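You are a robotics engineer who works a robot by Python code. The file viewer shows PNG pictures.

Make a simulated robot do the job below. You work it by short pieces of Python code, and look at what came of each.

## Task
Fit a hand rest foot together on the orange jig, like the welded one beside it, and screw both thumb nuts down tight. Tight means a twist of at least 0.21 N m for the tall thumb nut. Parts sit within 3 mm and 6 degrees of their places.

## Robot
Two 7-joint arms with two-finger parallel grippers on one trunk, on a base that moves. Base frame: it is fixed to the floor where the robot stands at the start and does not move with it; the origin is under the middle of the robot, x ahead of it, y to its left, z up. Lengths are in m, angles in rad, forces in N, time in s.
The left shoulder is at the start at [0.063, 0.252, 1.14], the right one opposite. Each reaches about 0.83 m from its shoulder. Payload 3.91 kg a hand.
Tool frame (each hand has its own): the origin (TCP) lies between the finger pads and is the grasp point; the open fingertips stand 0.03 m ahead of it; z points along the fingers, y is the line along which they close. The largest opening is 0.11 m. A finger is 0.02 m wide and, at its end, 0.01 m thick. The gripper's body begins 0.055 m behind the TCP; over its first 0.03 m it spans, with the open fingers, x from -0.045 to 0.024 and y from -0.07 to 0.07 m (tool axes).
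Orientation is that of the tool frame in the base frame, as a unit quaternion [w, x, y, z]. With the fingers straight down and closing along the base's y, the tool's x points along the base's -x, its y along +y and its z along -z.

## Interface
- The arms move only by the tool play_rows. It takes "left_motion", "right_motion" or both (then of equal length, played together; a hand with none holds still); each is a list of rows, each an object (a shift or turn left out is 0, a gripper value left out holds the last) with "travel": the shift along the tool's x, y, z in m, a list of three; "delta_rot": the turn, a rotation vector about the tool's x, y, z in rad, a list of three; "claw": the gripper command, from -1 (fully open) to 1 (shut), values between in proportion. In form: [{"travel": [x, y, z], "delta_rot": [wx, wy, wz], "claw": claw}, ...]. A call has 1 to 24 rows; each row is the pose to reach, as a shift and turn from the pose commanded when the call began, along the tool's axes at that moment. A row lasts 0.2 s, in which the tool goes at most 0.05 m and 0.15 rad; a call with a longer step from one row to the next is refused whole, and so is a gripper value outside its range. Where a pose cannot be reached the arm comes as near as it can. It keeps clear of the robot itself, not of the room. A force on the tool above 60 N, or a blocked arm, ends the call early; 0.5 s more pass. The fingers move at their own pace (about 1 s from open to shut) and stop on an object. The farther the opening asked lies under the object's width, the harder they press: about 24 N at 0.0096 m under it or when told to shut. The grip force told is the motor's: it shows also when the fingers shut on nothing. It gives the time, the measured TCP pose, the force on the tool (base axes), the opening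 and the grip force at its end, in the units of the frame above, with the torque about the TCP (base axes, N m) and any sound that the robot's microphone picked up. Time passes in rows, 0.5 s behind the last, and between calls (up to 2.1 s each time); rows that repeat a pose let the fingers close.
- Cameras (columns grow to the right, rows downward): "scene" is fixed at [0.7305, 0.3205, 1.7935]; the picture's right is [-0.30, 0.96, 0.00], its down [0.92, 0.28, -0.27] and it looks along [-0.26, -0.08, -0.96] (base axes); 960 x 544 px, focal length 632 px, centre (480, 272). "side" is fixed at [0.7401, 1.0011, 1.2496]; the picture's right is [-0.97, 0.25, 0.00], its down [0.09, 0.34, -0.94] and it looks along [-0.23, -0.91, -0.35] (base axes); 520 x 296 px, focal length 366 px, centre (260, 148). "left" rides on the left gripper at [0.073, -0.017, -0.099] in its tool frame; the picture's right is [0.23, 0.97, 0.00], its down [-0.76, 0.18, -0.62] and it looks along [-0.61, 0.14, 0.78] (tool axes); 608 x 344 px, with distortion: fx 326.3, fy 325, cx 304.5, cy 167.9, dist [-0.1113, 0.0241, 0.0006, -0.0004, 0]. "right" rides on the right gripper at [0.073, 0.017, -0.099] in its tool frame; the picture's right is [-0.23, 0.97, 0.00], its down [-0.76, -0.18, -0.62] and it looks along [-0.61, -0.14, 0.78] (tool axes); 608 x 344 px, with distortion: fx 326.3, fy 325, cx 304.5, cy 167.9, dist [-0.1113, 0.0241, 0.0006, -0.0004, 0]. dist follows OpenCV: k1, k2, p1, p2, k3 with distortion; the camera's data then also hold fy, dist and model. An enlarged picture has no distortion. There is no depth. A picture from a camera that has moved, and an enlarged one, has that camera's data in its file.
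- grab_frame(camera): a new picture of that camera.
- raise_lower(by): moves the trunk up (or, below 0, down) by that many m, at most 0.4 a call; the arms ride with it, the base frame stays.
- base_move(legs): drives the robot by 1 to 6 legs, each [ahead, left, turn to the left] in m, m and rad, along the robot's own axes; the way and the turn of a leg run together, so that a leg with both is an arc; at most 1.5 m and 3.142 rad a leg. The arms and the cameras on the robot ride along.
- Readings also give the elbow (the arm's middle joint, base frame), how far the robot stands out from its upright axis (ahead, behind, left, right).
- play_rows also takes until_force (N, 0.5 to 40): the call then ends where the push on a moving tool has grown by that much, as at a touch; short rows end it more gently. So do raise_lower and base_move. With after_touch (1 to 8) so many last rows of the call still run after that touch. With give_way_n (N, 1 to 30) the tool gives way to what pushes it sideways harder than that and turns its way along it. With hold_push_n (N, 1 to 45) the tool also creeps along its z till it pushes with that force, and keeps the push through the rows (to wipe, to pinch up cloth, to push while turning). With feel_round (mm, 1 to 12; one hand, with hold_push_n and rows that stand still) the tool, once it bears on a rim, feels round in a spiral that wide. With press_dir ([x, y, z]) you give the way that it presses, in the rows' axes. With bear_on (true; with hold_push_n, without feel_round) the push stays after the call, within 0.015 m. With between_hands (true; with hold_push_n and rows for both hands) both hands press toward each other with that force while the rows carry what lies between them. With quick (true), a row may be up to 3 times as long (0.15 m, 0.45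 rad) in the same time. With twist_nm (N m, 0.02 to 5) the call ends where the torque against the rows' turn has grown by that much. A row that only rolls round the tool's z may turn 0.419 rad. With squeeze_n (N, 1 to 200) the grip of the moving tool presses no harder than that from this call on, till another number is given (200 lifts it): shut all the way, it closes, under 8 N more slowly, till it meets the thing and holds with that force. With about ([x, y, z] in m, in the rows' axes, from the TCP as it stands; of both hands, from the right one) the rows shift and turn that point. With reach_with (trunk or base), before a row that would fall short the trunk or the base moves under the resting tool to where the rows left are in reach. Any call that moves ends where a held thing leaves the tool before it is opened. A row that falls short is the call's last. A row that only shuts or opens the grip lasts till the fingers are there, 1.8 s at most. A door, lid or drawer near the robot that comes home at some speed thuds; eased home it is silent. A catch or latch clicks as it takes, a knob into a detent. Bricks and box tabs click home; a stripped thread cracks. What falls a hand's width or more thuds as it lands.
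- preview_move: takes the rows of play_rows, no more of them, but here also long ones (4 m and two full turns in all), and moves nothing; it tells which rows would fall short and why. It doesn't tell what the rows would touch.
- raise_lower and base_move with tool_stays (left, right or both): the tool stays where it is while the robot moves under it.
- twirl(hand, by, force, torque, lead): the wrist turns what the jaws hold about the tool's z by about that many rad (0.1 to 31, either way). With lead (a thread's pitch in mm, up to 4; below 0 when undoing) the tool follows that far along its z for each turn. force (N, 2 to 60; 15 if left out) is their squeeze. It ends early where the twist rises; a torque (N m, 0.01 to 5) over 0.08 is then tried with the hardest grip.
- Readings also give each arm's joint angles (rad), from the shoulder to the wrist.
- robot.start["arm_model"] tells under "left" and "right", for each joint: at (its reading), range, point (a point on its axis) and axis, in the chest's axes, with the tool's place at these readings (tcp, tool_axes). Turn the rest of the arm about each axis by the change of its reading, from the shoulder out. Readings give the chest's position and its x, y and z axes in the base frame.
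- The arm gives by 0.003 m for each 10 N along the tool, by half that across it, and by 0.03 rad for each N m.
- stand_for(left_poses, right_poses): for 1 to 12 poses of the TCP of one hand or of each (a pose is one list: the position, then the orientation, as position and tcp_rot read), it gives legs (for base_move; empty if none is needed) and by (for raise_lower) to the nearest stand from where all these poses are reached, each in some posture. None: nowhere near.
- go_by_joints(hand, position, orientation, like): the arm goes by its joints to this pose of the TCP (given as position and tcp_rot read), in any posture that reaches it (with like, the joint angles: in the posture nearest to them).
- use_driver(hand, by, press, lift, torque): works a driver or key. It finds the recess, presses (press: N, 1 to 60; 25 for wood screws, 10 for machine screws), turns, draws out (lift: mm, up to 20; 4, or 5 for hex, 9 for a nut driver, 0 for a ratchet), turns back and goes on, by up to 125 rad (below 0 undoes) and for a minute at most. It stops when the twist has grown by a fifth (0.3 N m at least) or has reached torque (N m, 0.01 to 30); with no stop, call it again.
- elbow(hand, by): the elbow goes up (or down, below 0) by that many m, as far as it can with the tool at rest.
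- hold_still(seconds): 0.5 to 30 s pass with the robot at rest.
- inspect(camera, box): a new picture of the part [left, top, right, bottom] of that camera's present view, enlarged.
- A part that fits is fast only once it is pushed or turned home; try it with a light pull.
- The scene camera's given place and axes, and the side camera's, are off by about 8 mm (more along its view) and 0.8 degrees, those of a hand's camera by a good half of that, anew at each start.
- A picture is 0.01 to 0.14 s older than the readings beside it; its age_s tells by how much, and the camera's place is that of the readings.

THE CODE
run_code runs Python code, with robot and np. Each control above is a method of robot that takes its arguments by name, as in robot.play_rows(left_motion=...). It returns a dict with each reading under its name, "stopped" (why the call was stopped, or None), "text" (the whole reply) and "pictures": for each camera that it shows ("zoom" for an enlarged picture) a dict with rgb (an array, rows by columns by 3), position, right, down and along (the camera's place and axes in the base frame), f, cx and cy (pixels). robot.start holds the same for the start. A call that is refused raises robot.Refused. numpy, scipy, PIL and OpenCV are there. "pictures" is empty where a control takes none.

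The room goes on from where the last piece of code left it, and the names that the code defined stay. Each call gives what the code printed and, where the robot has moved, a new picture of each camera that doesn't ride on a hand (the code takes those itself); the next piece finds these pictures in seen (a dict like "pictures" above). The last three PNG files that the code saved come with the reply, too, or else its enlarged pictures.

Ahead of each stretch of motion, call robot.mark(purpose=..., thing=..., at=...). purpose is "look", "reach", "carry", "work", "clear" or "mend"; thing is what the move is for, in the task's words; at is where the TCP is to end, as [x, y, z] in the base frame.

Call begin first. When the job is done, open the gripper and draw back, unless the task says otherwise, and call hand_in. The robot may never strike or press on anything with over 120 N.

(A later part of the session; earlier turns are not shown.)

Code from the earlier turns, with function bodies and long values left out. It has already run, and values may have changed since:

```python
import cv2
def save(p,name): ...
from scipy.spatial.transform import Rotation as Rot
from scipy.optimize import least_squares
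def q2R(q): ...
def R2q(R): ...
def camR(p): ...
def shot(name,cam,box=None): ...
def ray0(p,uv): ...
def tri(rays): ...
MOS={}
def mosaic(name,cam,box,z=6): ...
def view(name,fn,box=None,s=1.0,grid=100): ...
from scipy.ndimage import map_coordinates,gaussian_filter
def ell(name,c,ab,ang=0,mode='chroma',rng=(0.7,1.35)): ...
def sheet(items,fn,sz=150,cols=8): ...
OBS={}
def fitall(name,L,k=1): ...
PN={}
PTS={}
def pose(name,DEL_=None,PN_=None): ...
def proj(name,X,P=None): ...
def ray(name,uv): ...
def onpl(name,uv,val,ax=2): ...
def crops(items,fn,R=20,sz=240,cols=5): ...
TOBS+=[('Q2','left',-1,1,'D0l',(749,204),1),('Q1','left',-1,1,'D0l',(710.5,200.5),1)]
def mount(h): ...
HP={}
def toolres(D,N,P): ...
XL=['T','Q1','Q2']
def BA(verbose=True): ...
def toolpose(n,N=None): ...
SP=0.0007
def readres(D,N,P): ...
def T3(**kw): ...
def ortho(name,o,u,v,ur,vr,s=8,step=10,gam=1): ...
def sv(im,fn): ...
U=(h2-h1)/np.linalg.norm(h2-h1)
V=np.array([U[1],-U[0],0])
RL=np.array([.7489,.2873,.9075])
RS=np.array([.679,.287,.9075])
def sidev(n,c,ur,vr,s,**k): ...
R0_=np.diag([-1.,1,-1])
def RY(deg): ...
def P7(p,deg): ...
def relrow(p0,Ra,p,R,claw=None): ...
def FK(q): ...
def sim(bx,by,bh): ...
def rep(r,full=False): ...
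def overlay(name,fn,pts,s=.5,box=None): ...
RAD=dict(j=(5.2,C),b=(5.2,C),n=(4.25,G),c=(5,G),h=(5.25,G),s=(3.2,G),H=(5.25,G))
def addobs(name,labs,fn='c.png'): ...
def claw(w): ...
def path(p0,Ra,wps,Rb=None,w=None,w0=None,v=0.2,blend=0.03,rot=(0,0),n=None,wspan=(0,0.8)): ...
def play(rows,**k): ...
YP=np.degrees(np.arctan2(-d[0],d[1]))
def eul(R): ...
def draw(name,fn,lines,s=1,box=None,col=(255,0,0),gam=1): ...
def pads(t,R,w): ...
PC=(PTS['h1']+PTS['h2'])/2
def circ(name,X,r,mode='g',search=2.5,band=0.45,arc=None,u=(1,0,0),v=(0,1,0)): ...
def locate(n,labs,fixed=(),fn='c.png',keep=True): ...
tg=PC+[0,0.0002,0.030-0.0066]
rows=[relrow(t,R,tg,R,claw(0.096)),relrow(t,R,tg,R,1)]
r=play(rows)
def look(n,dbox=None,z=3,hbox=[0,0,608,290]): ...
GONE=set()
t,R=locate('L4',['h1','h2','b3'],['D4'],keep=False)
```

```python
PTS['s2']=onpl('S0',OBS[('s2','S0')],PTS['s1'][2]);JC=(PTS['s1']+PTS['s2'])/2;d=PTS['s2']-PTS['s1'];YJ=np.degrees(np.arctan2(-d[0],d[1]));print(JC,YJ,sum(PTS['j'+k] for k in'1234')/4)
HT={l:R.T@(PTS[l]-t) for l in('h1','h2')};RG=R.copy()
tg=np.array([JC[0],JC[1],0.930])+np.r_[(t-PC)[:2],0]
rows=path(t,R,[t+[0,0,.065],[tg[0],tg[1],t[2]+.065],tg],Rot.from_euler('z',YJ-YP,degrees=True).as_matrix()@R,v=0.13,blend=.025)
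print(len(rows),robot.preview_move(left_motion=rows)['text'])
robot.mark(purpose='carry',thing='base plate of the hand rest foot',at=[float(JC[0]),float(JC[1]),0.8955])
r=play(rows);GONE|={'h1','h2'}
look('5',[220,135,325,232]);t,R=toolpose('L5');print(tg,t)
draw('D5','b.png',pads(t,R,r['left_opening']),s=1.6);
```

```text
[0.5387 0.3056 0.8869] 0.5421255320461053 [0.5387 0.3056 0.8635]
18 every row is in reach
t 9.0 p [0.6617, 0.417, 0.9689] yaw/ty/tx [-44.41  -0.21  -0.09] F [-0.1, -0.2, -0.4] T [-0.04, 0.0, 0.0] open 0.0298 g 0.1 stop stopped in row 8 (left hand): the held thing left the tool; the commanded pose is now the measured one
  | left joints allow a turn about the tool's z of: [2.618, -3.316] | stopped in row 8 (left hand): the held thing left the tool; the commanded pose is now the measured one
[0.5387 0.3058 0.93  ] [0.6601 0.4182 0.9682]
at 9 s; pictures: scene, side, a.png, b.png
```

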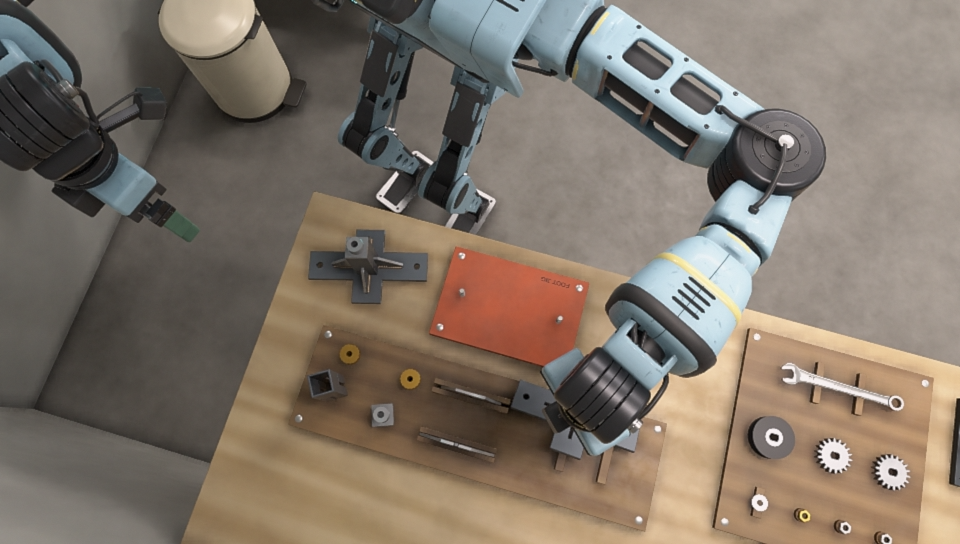

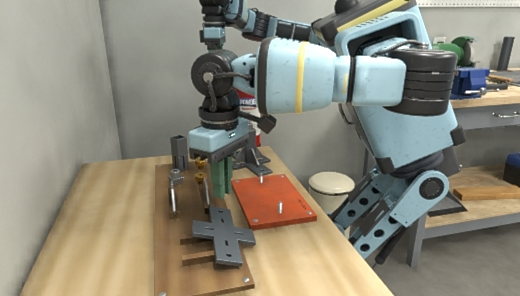

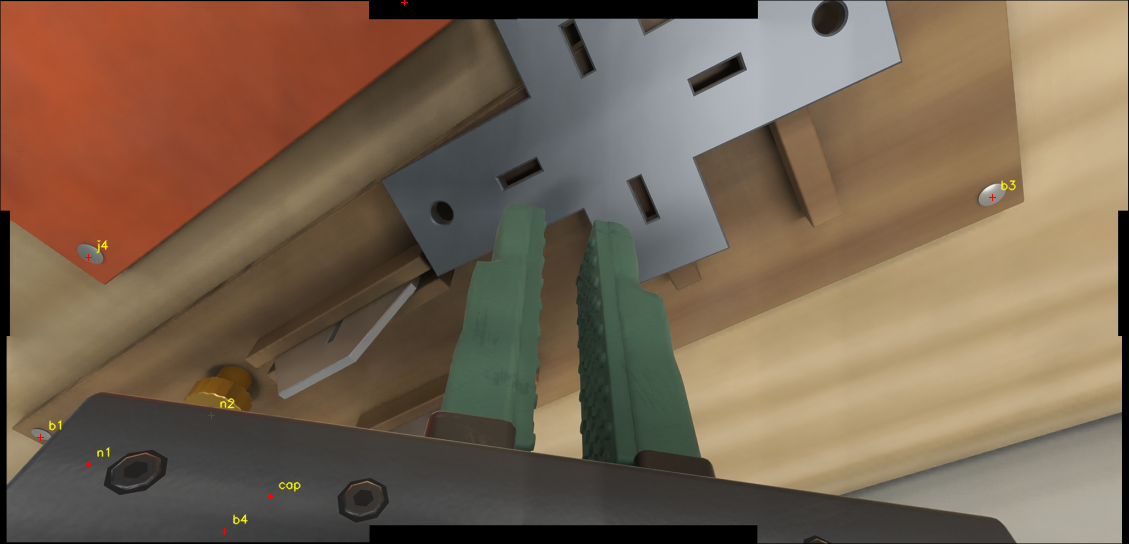

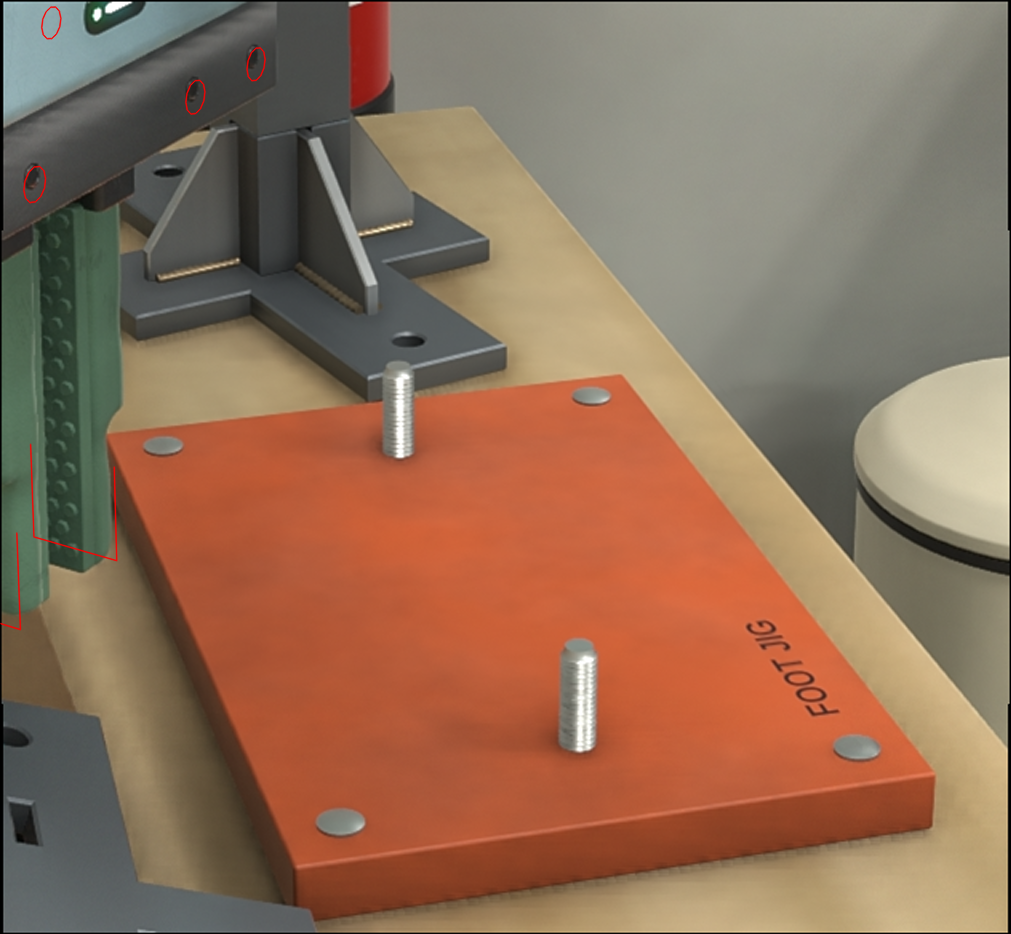

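```python
print(r['text'])
mosaic('D5','side',[150,120,290,290]);mosaic('S5','scene',[400,340,680,520])
t,R=locate('L5',['j4','b3'],['D5'],keep=True,fn=None)
view('D5','a.png',s=1.1);view('S5','b.png',s=.7);
```

```text
time_s: 9.0
left_position: [0.6617, 0.417, 0.9689]
left_tcp_rot: [0.002, 0.378, 0.926, 0.0]
left_wrist_force: [-0.1, -0.2, -0.4]
left_torque: [-0.04, 0.0, 0.0]
left_opening: 0.0298
left_gripper_force: 0.1
left_joint angles: [0.113, 1.611, 0.374, 1.726, 1.613, -1.583, -0.307]
left_elbow: [0.3689, 0.5282, 1.1543]
right_position: [0.5879, -0.1337, 1.1048]
right_tcp_rot: [0.001, 0.149, 0.989, 0.0]
right_wrist_force: [-0.4, -0.3, -0.7]
right_torque: [0.03, 0.0, -0.02]
right_opening: 0.1099
right_gripper_force: 0.0
right_joint angles: [2.185, 0.112, -1.299, 1.377, -1.473, 1.881, -1.84]
right_elbow: [0.4067, -0.3631, 1.1965]
left joints allow a turn about the tool's z of: [2.618, -3.316]
trunk travel left (down, up): [-0.403, 0.111]
robot x, y, heading: [0.1097, -0.0008, -0.296]
stands out: [0.544, 0.29, 0.643, 0.331]
chest position: [0.1505, -0.0137, 1.1489]
chest axes: [[0.8554, -0.2627, -0.4464], [0.2935, 0.9559, 0.0001], [0.4267, -0.1311, 0.8949]]
stopped in row 8 (left hand): the held thing left the tool; the commanded pose is now the measured one
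loc [0.6605 0.4176 0.9695] [-44.33  -0.31  -0.14] sd [0.07 0.12 0.05 0.49 0.45 0.3 ] res [ 0.   0.1 -0.  -0.1 -0.5  0.2  0.1  0.2 -0.   0.1  0.4  0.1]
at 9 s; pictures: a.png, b.png
```

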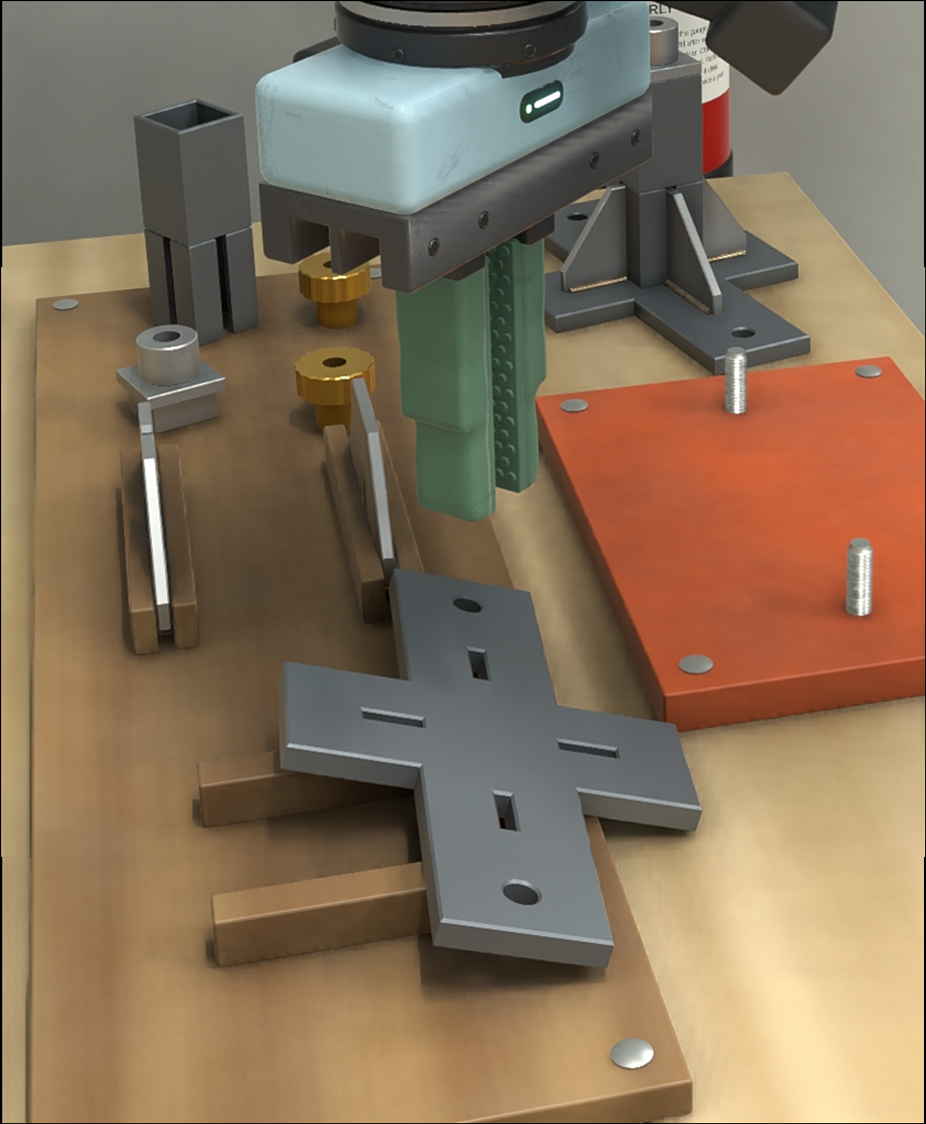

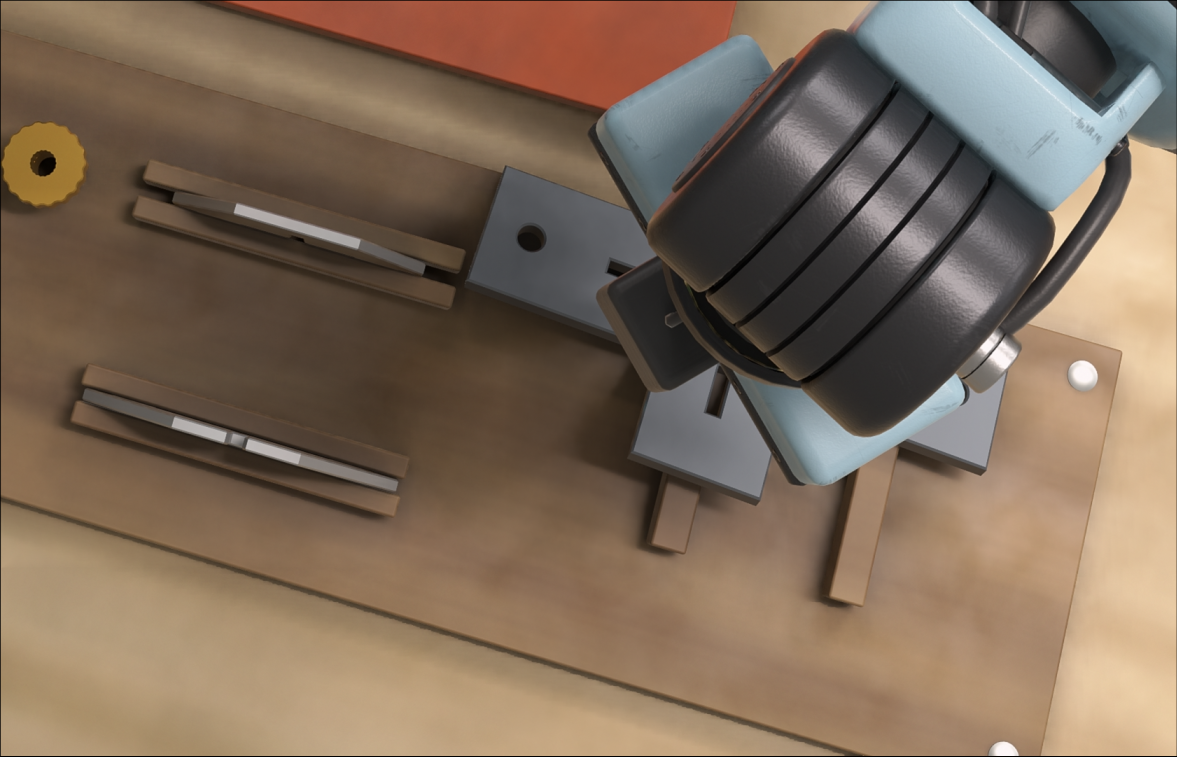

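```python
# plate frame: x = short arm, y = long arm, z up, origin on the top face
def fitpose(corr,p0,R0=np.eye(3)):
    def res(x):
        Rr=Rot.from_rotvec(x[3:]).as_matrix()@R0
        return np.concatenate([(proj(n,x[:3]+Rr@np.array(X)/1000)-uv)/MOS[n]['f']*np.linalg.norm(p0-pose(n)[0])*1000 for n,X,uv in corr])
    s=least_squares(res,np.r_[p0,0,0,0],x_scale=.001);print('res mm',s.fun.round(2));return s.x[:3],Rot.from_rotvec(s.x[3:]).as_matrix()@R0
A=np.array
corr=[('D5',X,A(uv)/1.1) for X,uv in[((0,-74.1,0),(467,604.5)),((0,74.1,0),(521.5,891.5)),((0,-38,0),(478,663)),((0,38,0),(506,810)),((28,0,0),(393,716)),((-28,0,0),(588,748))]]
corr+=[('L5',X,A(uv)/.55) for X,uv in[((0,-74.1,0),(442,212)),((0,74.1,0),(829,18.5)),((0,-38,0),(520,173)),((0,38,0),(716,74.5)),((28,0,0),(644,200))]]+[('S5',(0,-74.1,0),A((531.5,237.5))/.7)]
pp,Rp=fitpose(corr,A([.67,.432,.878]));print(pp,Rot.from_matrix(Rp).as_euler('zyx',degrees=True))
Rg=Rp@RY(-45);tg=pp+Rp[:,2]*(0.030-0.012)
for w in(.096,.082):
    for sy in(-1,1):
        print(w,sy,[(tg+Rg@[sx*.01,sy*(w/2+e),.03]).round(4) for sx in(-1,1) for e in(0,.01)])
print('board edge',onpl('S0',(1160*2,717*2),.8592),onpl('S0',(132*2,422*2),.8592),PTS['b2'])
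sv(np.vstack([ortho(n,c,U,V,(-65,65),(-12,12),8) for c in(RS,RL) for n in('S0','S5')]),'a.png')
```

```text
res mm [ 0.29  0.03 -0.04 -0.08  0.32  0.33  0.07 -0.    0.2   0.33  0.02  0.27 -0.3   0.63  0.37 -0.19 -0.23  0.5   0.2   0.23 -0.24  0.04 -0.09  0.03]
[0.6625 0.4368 0.875 ] [ -3.5272 -17.5564   0.3461]
0.096 -1 [array([0.6382, 0.3976, 0.8545]), array([0.631 , 0.391 , 0.8522]), array([0.6255, 0.4126, 0.8506]), array([0.6184, 0.406 , 0.8483])]
0.096 1 [array([0.7067, 0.4611, 0.8766]), array([0.7139, 0.4677, 0.8789]), array([0.6941, 0.4761, 0.8727]), array([0.7012, 0.4827, 0.875 ])]
0.082 -1 [array([0.6432, 0.4023, 0.8561]), array([0.636 , 0.3956, 0.8538]), array([0.6305, 0.4173, 0.8522]), array([0.6234, 0.4107, 0.8499])]
0.082 1 [array([0.7017, 0.4564, 0.875 ]), array([0.7089, 0.4631, 0.8773]), array([0.6891, 0.4715, 0.8711]), array([0.6962, 0.4781, 0.8734])]
board edge [0.6372 0.5657 0.8592] [0.6422 0.0476 0.8592] [0.6485 0.5551 0.8594]
at 9 s; pictures: a.png
```

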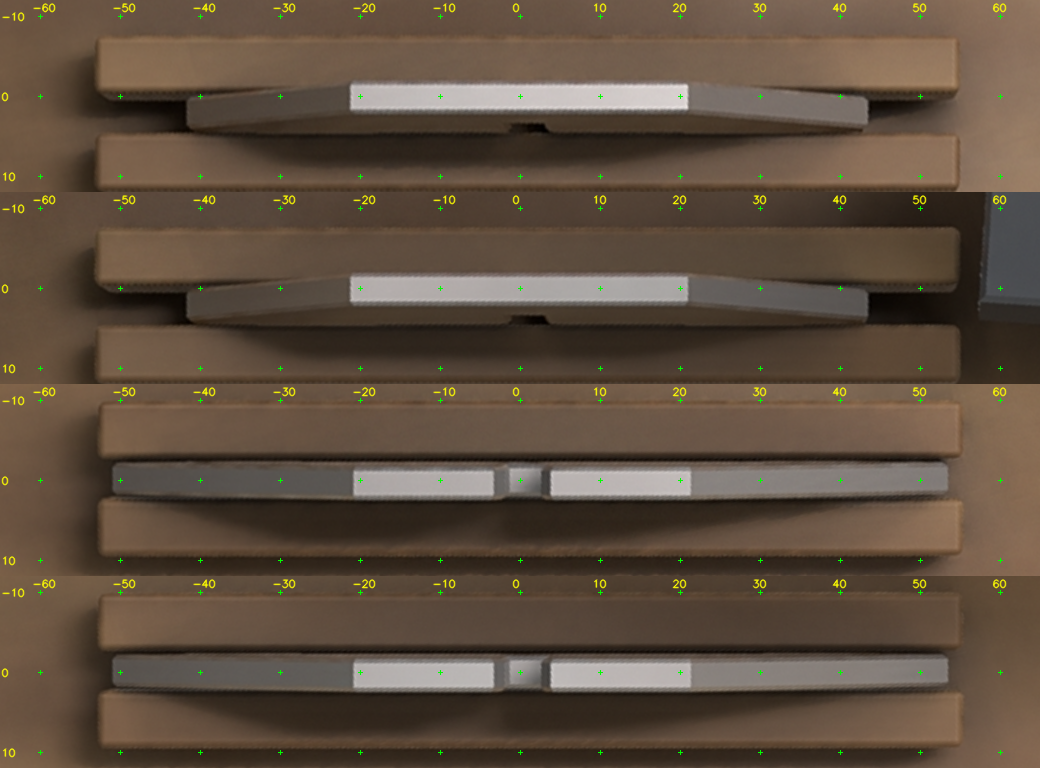

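```python
Rg=Rp@RY(0);g=pp+Rp@[0.0335,0,0.030-0.012];pre=g+Rp@[0.001,0,0.022]
rows=path(t,R,[pre+Rp[:,2]*.02,pre],Rg,w=0.062,w0=0.02,v=0.08,blend=.015)
print(len(rows),robot.preview_move(left_motion=rows)['text'])
robot.mark(purpose='mend',thing='base plate that slipped',at=[float(x) for x in g])
r=play(rows);print(pre,eul(Rg))
look('6',[165,130,290,285]);t,R=toolpose('L6');print(t)
draw('D6','b.png',pads(t,R,r['left_opening']),s=1.1);
```

```text
8 every row is in reach
t 11.2 p [0.6832, 0.4331, 0.9244] yaw/ty/tx [ -3.32 -17.61   0.3 ] F [0.3, 0.4, -0.3] T [-0.03, -0.03, 0.0] open 0.0621 g 0.1 stop None
  | left joints allow a turn about the tool's z of: [3.316, -2.967]
[0.6833 0.4344 0.9235] [ -3.53 -17.56   0.35]
[0.6817 0.4344 0.9228]
at 11 s; pictures: scene, side, a.png, b.png
```

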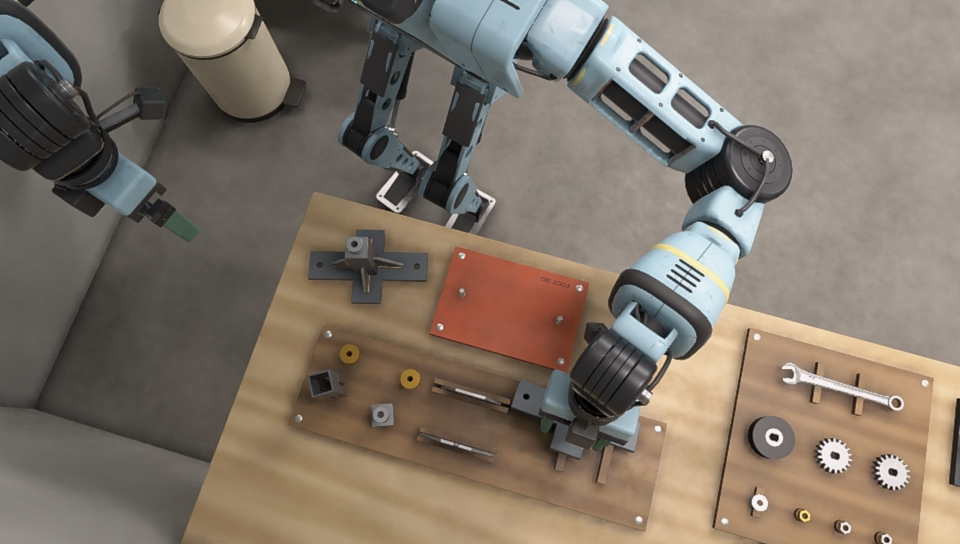

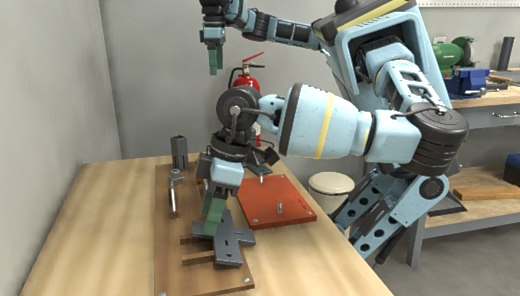

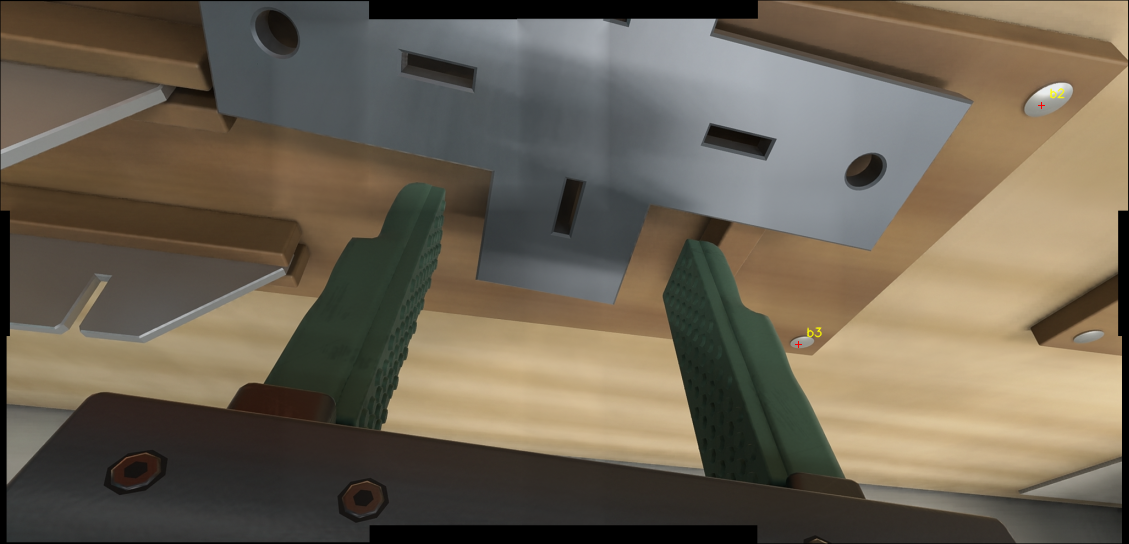

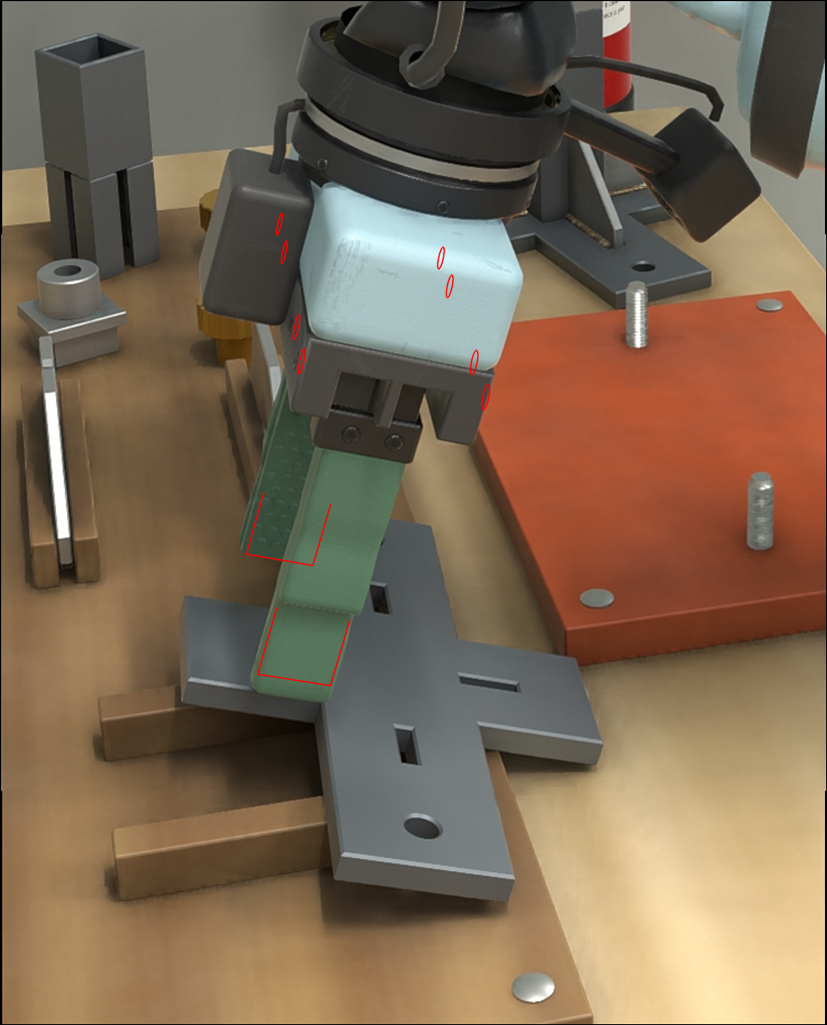

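```python
def samp_poly(P,step=2.5,margin=0.8,closed=True,nrm=(0,0,1)):
    """points (mm) and the direction that leads off the face; the face is on the left of the way round"""
    P=A(P,float);o=[]
    for i in range(len(P)-(0 if closed else 1)):
        a,b=P[i],P[(i+1)%len(P)];L=np.linalg.norm(b-a);d=(b-a)/L
        for s in np.linspace(margin,L-margin,max(2,int(L/step))): o.append(np.r_[a+d*s,np.cross(d,nrm),d])
    return o
def samp_circ(c,r,hole=True,n=24):
    return [np.r_[A(c)+r*A([np.cos(a),np.sin(a),0]),(-1 if hole else 1)*A([np.cos(a),np.sin(a),0]),-np.sin(a),np.cos(a),0] for a in np.linspace(0,2*np.pi,n,endpoint=False)]
def rect(cx,cy,a,b,z=0,hole=False):
    P=[(cx-a,cy-b,z),(cx+a,cy-b,z),(cx+a,cy+b,z),(cx-a,cy+b,z)];return P[::-1] if hole else P
e=.6;a_,b_,c_=22-e,58-e,90.1-e
OUT=[(a_,-c_,0),(a_,-a_,0),(b_,-a_,0),(b_,a_,0),(a_,a_,0),(a_,c_,0),(-a_,c_,0),(-a_,a_,0),(-b_,a_,0),(-b_,-a_,0),(-a_,-a_,0),(-a_,-c_,0)]
SLOTS=[rect(0,38.05,3,9.1,hole=True),rect(0,-38.05,3,9.1,hole=True),rect(28.03,0,9.1,3,hole=True),rect(-28.03,0,9.1,3,hole=True)]
PLATE=A(samp_poly(OUT,4)+sum([samp_poly(s,1.6) for s in SLOTS],[])+samp_circ((0,74.1,0),5.27)+samp_circ((0,-74.1,0),5.27))
def find_edges(n,X,N,Dt,rng,first=True,thr=4):
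    im=MOS[n]['rgb'];u=proj(n,X);tn=proj(n,X+Dt*1e-3)-u;tn/=np.linalg.norm(tn,axis=1)[:,None];nn=np.stack([tn[:,1],-tn[:,0]],1)
    k=((proj(n,X+N*1e-3)-u)*nn).sum(1);nn*=np.sign(k)[:,None];k=np.abs(k)
    s=np.linspace(-1,1,61)[None]*np.maximum(k*rng,2.0)[:,None]
    if 'sm' not in MOS[n]: MOS[n]['sm']=cv2.GaussianBlur(im.astype(np.float32),(0,0),.8)
    F=MOS[n]['sm']
    def get(off):
        V=0
        for w in(-2,0,2):
            Q=u[:,None]+(s+off)[...,None]*nn[:,None]+w*tn[:,None]
            V=V+np.stack([map_coordinates(F[...,c],[Q[...,1]-.5,Q[...,0]-.5],order=1) for c in range(3)],-1)/3
        return V
    Va,Vb=get(.8),get(-.8);Gm=np.linalg.norm(Va-Vb,axis=-1);ok=np.zeros(len(u),bool);out=u.copy()
    for i in range(len(u)):
        g=Gm[i];pk=[j for j in range(1,60) if g[j]>=g[j-1] and g[j]>g[j+1] and g[j]>max(thr,.3*g.max())]
        if pk and Va[i].sum(1).min()>3 and Vb[i].sum(1).min()>3:
            j=pk[0] if first else max(pk,key=lambda j:g[j]);ok[i]=True;out[i]=u[i]+s[i,j]*nn[i]
    return out,nn,ok
def efit(items,p0,R0,rngs=(2,1,.5),prior=(2,2,2,30,30,30),first=True,fn=None,s=None,quiet=False):
    """items: (picture, model samples). Returns the pose that puts the model's edges on the picture's"""
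    x=np.zeros(6);p0=A(p0,float)
    def PR(x): return p0+x[:3],Rot.from_rotvec(x[3:]).as_matrix()@R0
    for rg in rngs:
        p,Rr=PR(x);E=[]
        for n,M in items:
            X=p+M[:,:3]@Rr.T/1000;uv,nn,ok=find_edges(n,X,M[:,3:6]@Rr.T,M[:,6:9]@Rr.T,rg,first);Pn=pose(n)
            sg=np.maximum(.5,.00008*MOS[n]['f']/np.linalg.norm(X-Pn[0],axis=1));E.append((n,Pn,M[ok,:3]/1000,uv[ok],nn[ok],sg[ok]))
        def res(x):
            p,Rr=PR(x);return np.concatenate([((proj(n,p+M@Rr.T,Pn)-uv)*nn).sum(1)/sg for n,Pn,M,uv,nn,sg in E]+[np.tile(x*1000/A(prior,float),9)/3])
        so=least_squares(res,x,x_scale=.001,loss='cauchy',f_scale=max(1,rg*1.5));x=so.x
    p,Rr=PR(x);f=so.fun[:-54]
    if not quiet: print('efit',p,Rot.from_matrix(Rr).as_euler('zyx',degrees=True).round(2),'n',len(f),'in',(np.abs(f)<2).sum(),'med',np.median(np.abs(f)).round(2),'sd',(np.sqrt(np.diag(np.linalg.inv(so.jac.T@so.jac)))*1000).round(2))
    if fn:
        i=0;T=[]
        for n,Pn,M,uv,nn,sg in E:
            if not len(uv): continue
            box=np.r_[uv.min(0)-30,uv.max(0)+30].astype(int);sc=min(1200/len(E)/(box[2]-box[0]),520/(box[3]-box[1]));im=view(n,None,box,sc)
            for q,e in zip(proj(n,p+M@Rr.T),f[i:i+len(uv)]): cv2.circle(im,tuple((((q-box[:2])*sc-.5)*16).astype(int).tolist()),14,(0,255,0) if abs(e)<2 else (255,0,0),-1,cv2.LINE_AA,4)
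            i+=len(uv);T.append(im)
        H=max(x.shape[0] for x in T);sv(np.hstack([np.pad(x,((0,H-x.shape[0]),(0,0),(0,0))) for x in T]),fn)
    return p,Rr
efit([('S0',PLATE),('L2',PLATE),('D0',PLATE)],PC,Rot.from_euler('z',YP,degrees=True).as_matrix());print(PC,YP)
t,R=locate('L6',['b2','b3'],[],keep=False,fn=None)
p5,R5=efit([('D5',PLATE),('L5',PLATE),('S5',PLATE)],pp,Rp)
p6,R6=efit([('L6',PLATE)],pp,Rp,fn='a.png')
print('tool in plate frame',R6.T@(t-p6)*1000,eul(R6.T@R))
```

```text
efit [0.7125 0.4625 0.8808] [0.55 0.06 0.01] n 802 in 745 med 0.4 sd [0.01 0.01 0.02 0.29 0.52 0.13]
[0.7125 0.4626 0.8807] 0.5654540637874267
loc [0.6831 0.4337 0.9232] [ -3.4  -17.47   0.35] sd [0.14 0.23 0.26 1.43 1.15 1.18] res [ 0.1  0.3 -0.2 -0.3]
efit [0.6625 0.4368 0.8751] [ -3.52 -17.21   0.19] n 696 in 649 med 0.38 sd [0.01 0.01 0.02 0.29 0.5  0.16]
efit [0.6625 0.4363 0.8753] [ -3.4  -17.2    0.17] n 227 in 211 med 0.32 sd [0.02 0.02 0.03 0.45 1.29 0.35]
tool in plate frame [33.9505 -0.4504 39.6589] [-0.05 -0.26  0.18]
at 11 s; pictures: a.png
```

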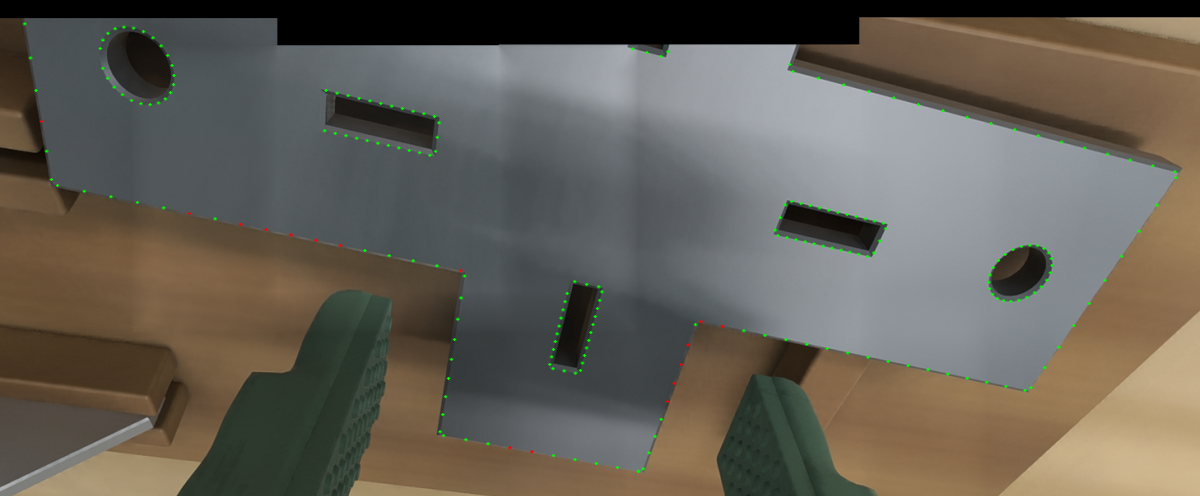

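```python
g=p6+R6@[0.0336,0,0.0172]
rows=path(t,R,[g+R6@[0.0004,0,0.008],g],R6@R0_,w=0.056,v=0.04,blend=.004);rows.append(dict(rows[-1],claw=1))
r=play(rows)
look('7',[165,150,290,285]);t,R=locate('L7',['b2','b3'],[],keep=False,fn=None)
p7,R7=efit([('L7',PLATE)],p6,R6,fn='c.png')
print('tool in plate frame',R7.T@(t-p7)*1000,eul(R7.T@R))
draw('D7','b.png',pads(t,R,r['left_opening'])[:2],s=1.1);
```

```text
t 13.1 p [0.6908, 0.4344, 0.9029] yaw/ty/tx [ -3.3  -17.39   0.42] F [-0.3, 0.0, 1.8] T [0.04, 0.01, -0.02] open 0.0439 g 24.1 stop None
  | left joints allow a turn about the tool's z of: [3.316, -3.142]
loc [0.6895 0.4343 0.9019] [ -3.32 -17.4    0.43] sd [0.12 0.2  0.23 1.44 1.02 1.15] res [ 0.  -0.2 -0.1  0.2]
efit [0.6622 0.4366 0.8751] [ -3.6  -17.18   0.1 ] n 235 in 210 med 0.32 sd [0.02 0.02 0.02 0.35 0.8  0.32]
tool in plate frame [34.0871 -0.0947 17.5231] [ 0.18 -0.2   0.32]
at 13 s; pictures: scene, side, a.png, c.png, b.png
```

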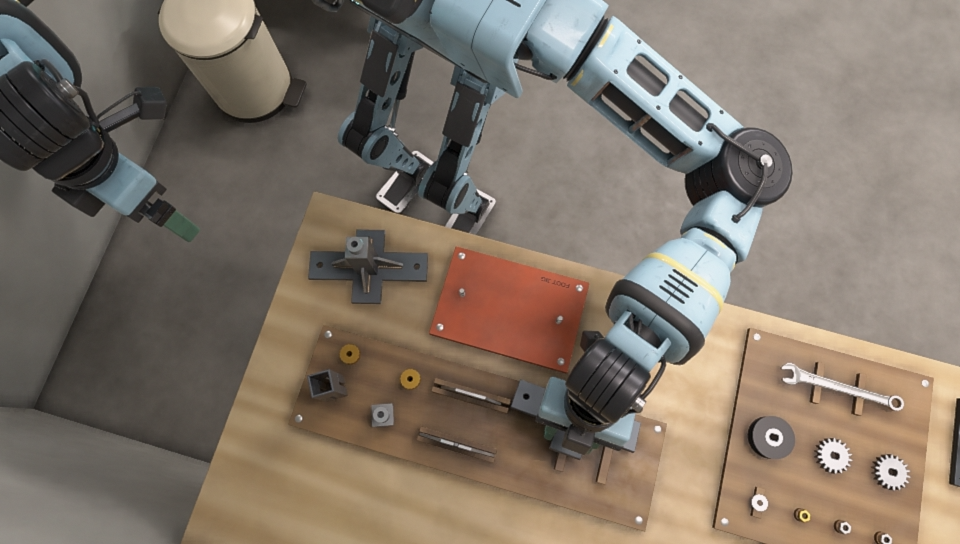

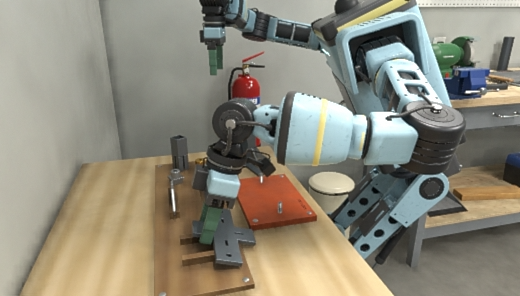

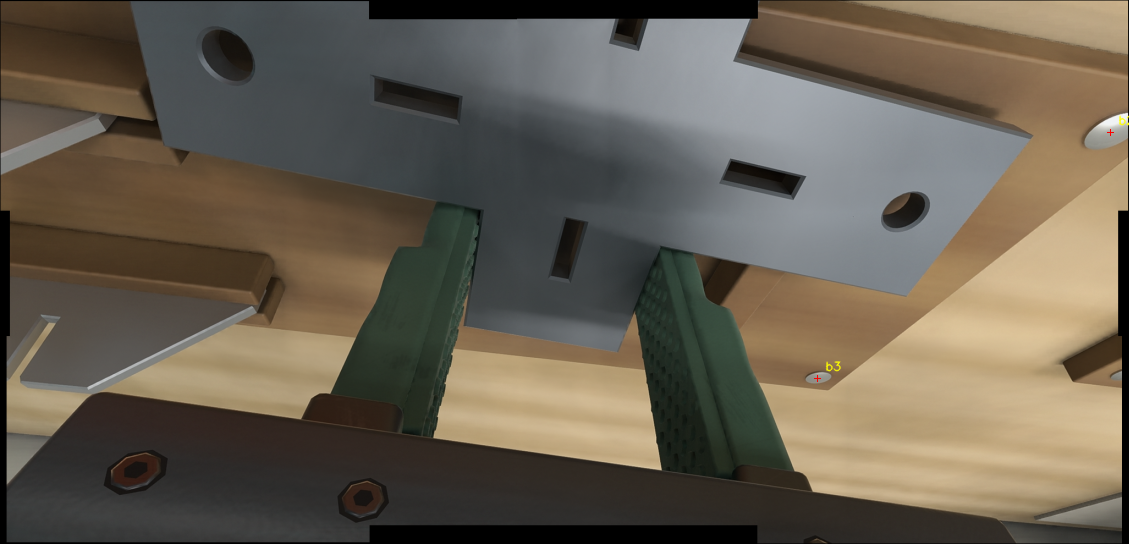

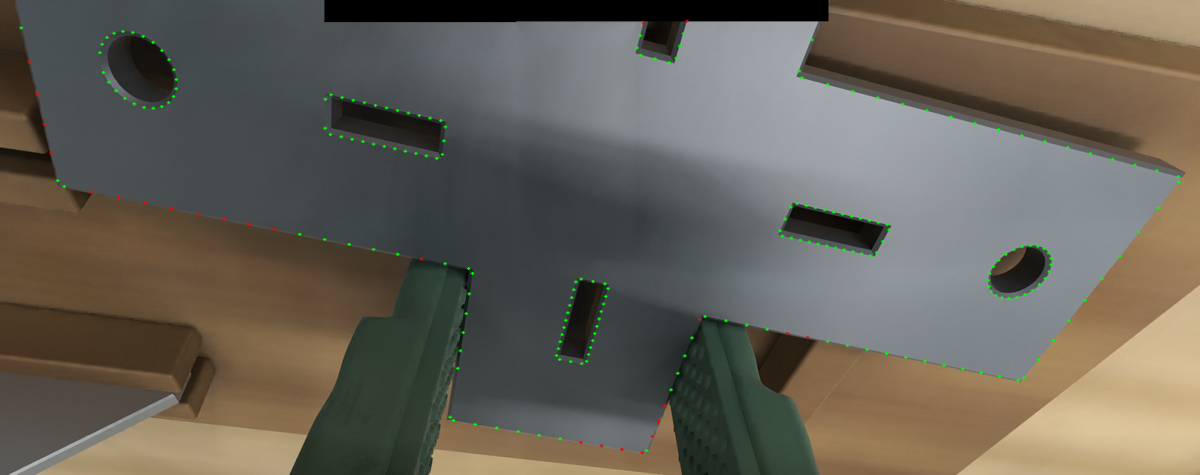

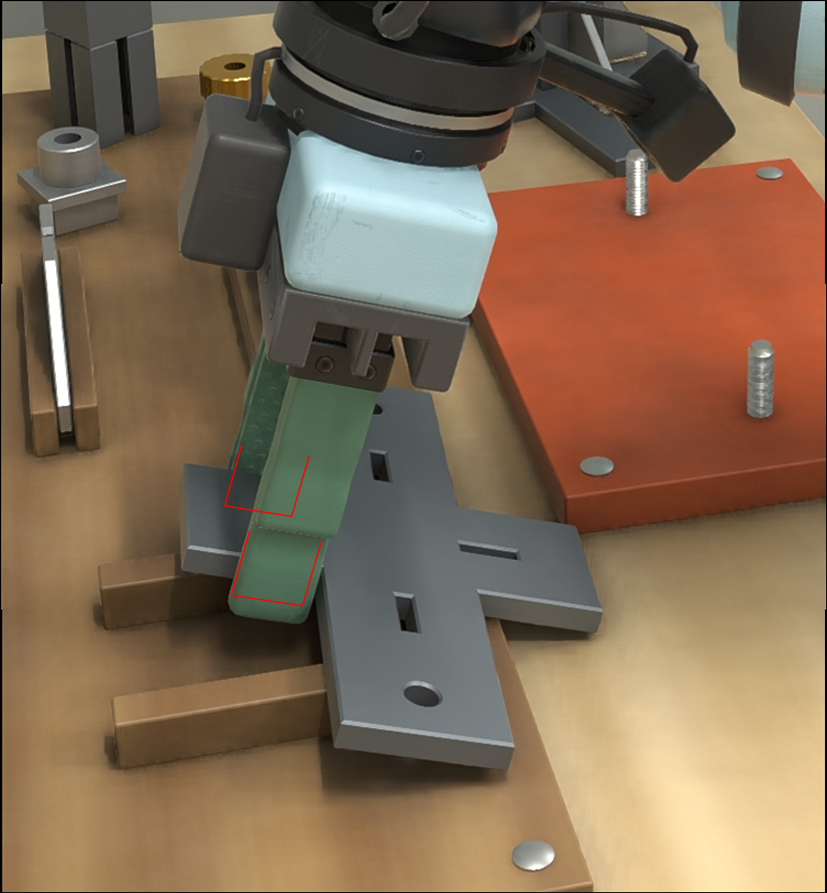

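```python
gp=p7+R7@[.034,0,0];Rl=Rot.from_euler('zyx',[-3.4,0.5,0],degrees=True).as_matrix()
Rn=Rl@R7.T@R;tg=gp+[0.002,0.001,0.006]+Rl@R7.T@(t-gp)
rows=path(t,R,[tg],Rn,n=7);rows+=[rows[-1]]*2
IN=(R.T@(p7-t),R.T@R7)
r=play(rows)
look('8',[165,150,290,285]);t,R=locate('L8',['b3'],[],keep=False,fn=None)
p8,R8=efit([('L8',PLATE)],t+R@IN[0],R@IN[1],fn='c.png',rngs=(3,2,1,.5))
print('tool in plate frame',R8.T@(t-p8)*1000,eul(R8.T@R))
draw('D8','b.png',pads(t,R,r['left_opening'])[:2],s=1.1);
```

```text
t 15.1 p [0.6965, 0.4352, 0.9083] yaw/ty/tx [-3.55  0.23  0.12] F [0.0, -0.6, -6.2] T [-0.02, -0.21, 0.01] open 0.0439 g 24.1 stop None
  | left joints allow a turn about the tool's z of: [3.142, -2.793]
loc [0.6973 0.4351 0.907 ] [-3.38  0.21  0.14] sd [0.41 0.38 0.41 1.45 1.47 1.44] res [-0.1  0.1]
efit [0.6632 0.4372 0.8894] [-3.55 -0.04 -0.06] n 235 in 214 med 0.44 sd [0.01 0.02 0.03 0.43 0.98 0.24]
tool in plate frame [34.2092 -0.0379 17.5678] [0.16 0.26 0.18]
at 15 s; pictures: scene, side, a.png, c.png, b.png
```

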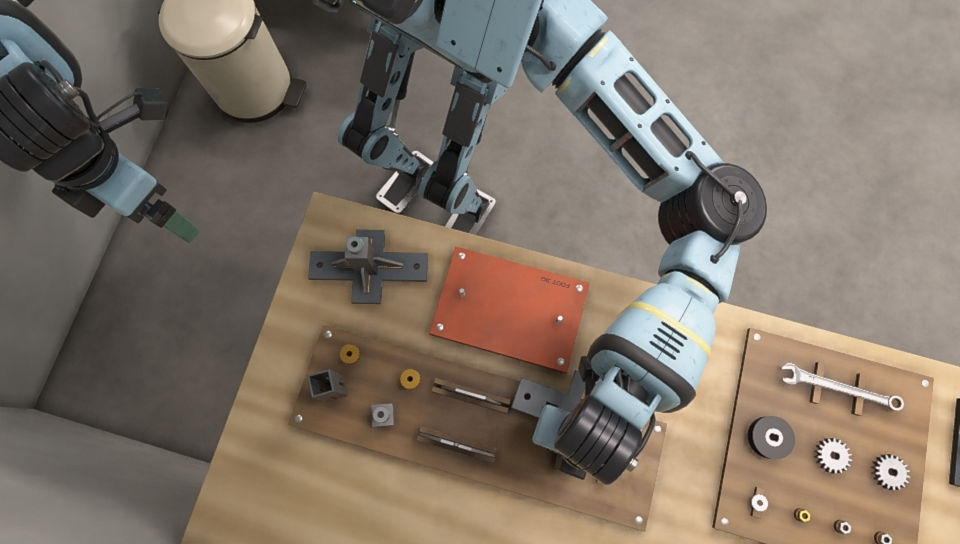

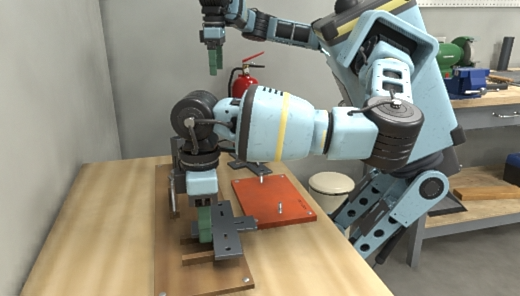

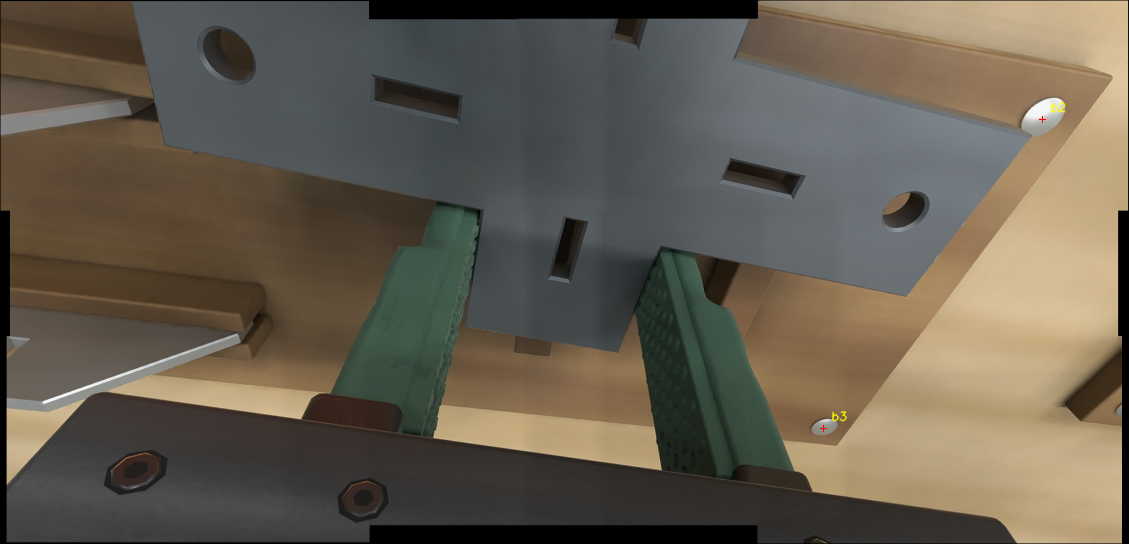

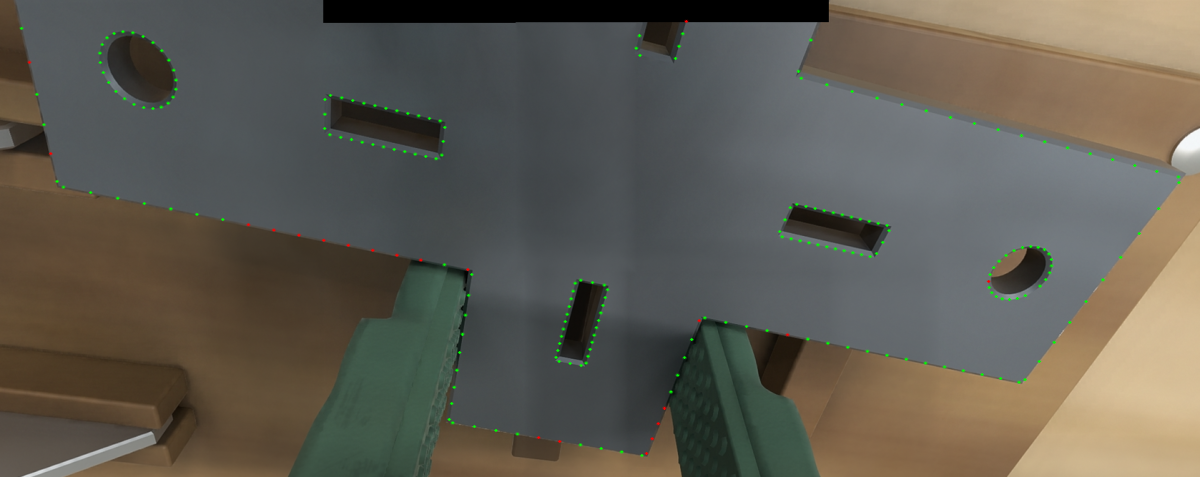

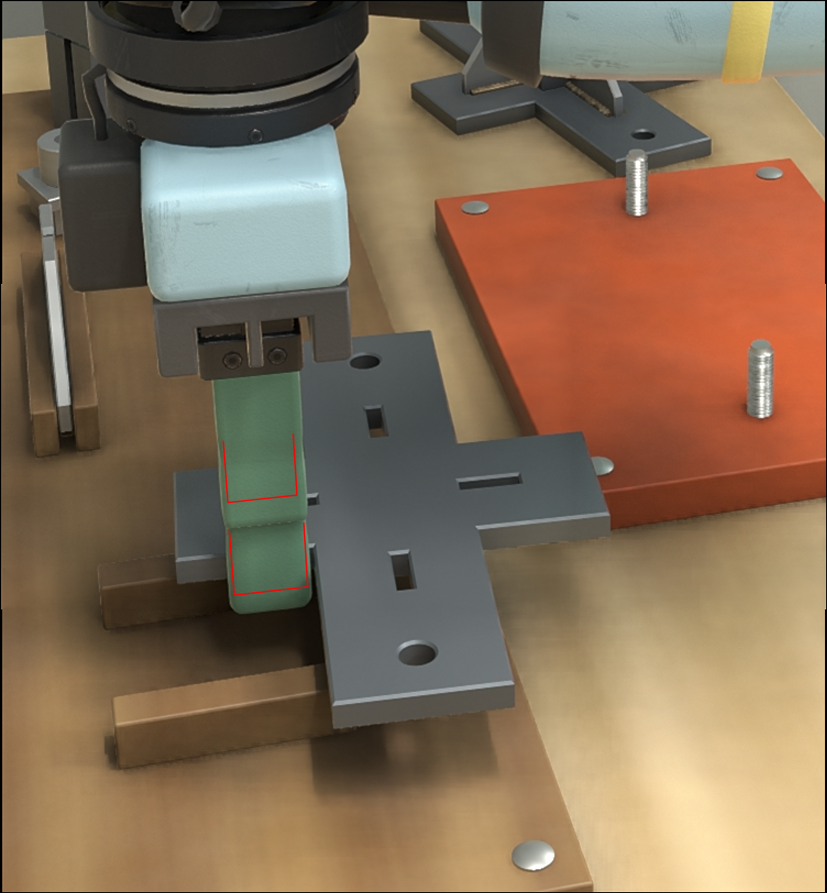

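```python
def Rz(d): return Rot.from_euler('z',d,degrees=True).as_matrix()
def hold_of(t,R,p,Ro): return (R.T@(p-t),R.T@Ro)
def tool_for(IN,p,Ro):
    Rt=Ro@IN[1].T;return A(p)-Rt@IN[0],Rt
IN=hold_of(t,R,p8,R8);RJ=Rz(YJ)
tg,Rn=tool_for(IN,[JC[0],JC[1],0.9015],RJ)
rows=path(t,R,[t+[-.025,0,.036],[tg[0],tg[1],t[2]+.036],tg],Rn,v=0.08,blend=.02,rot=(.01,.015));print(len(rows),robot.preview_move(left_motion=rows)['text'])
robot.mark(purpose='carry',thing='base plate of the hand rest foot',at=[float(tg[0]),float(tg[1]),0.894])
r=play(rows);print(tg)
look('9',[220,150,325,232]);t,R=toolpose('L9')
draw('D9','b.png',pads(t,R,r['left_opening'])[:2],s=1.6);
```

```text
20 every row is in reach
t 19.4 p [0.5736, 0.3064, 0.9217] yaw/ty/tx [0.57 0.57 0.34] F [-1.0, -0.1, -6.0] T [-0.02, -0.24, -0.01] open 0.0439 g 24.0 stop None
  | left joints allow a turn about the tool's z of: [3.84, -1.92]
[0.5729 0.3059 0.9191]
at 19 s; pictures: scene, side, a.png, b.png
```

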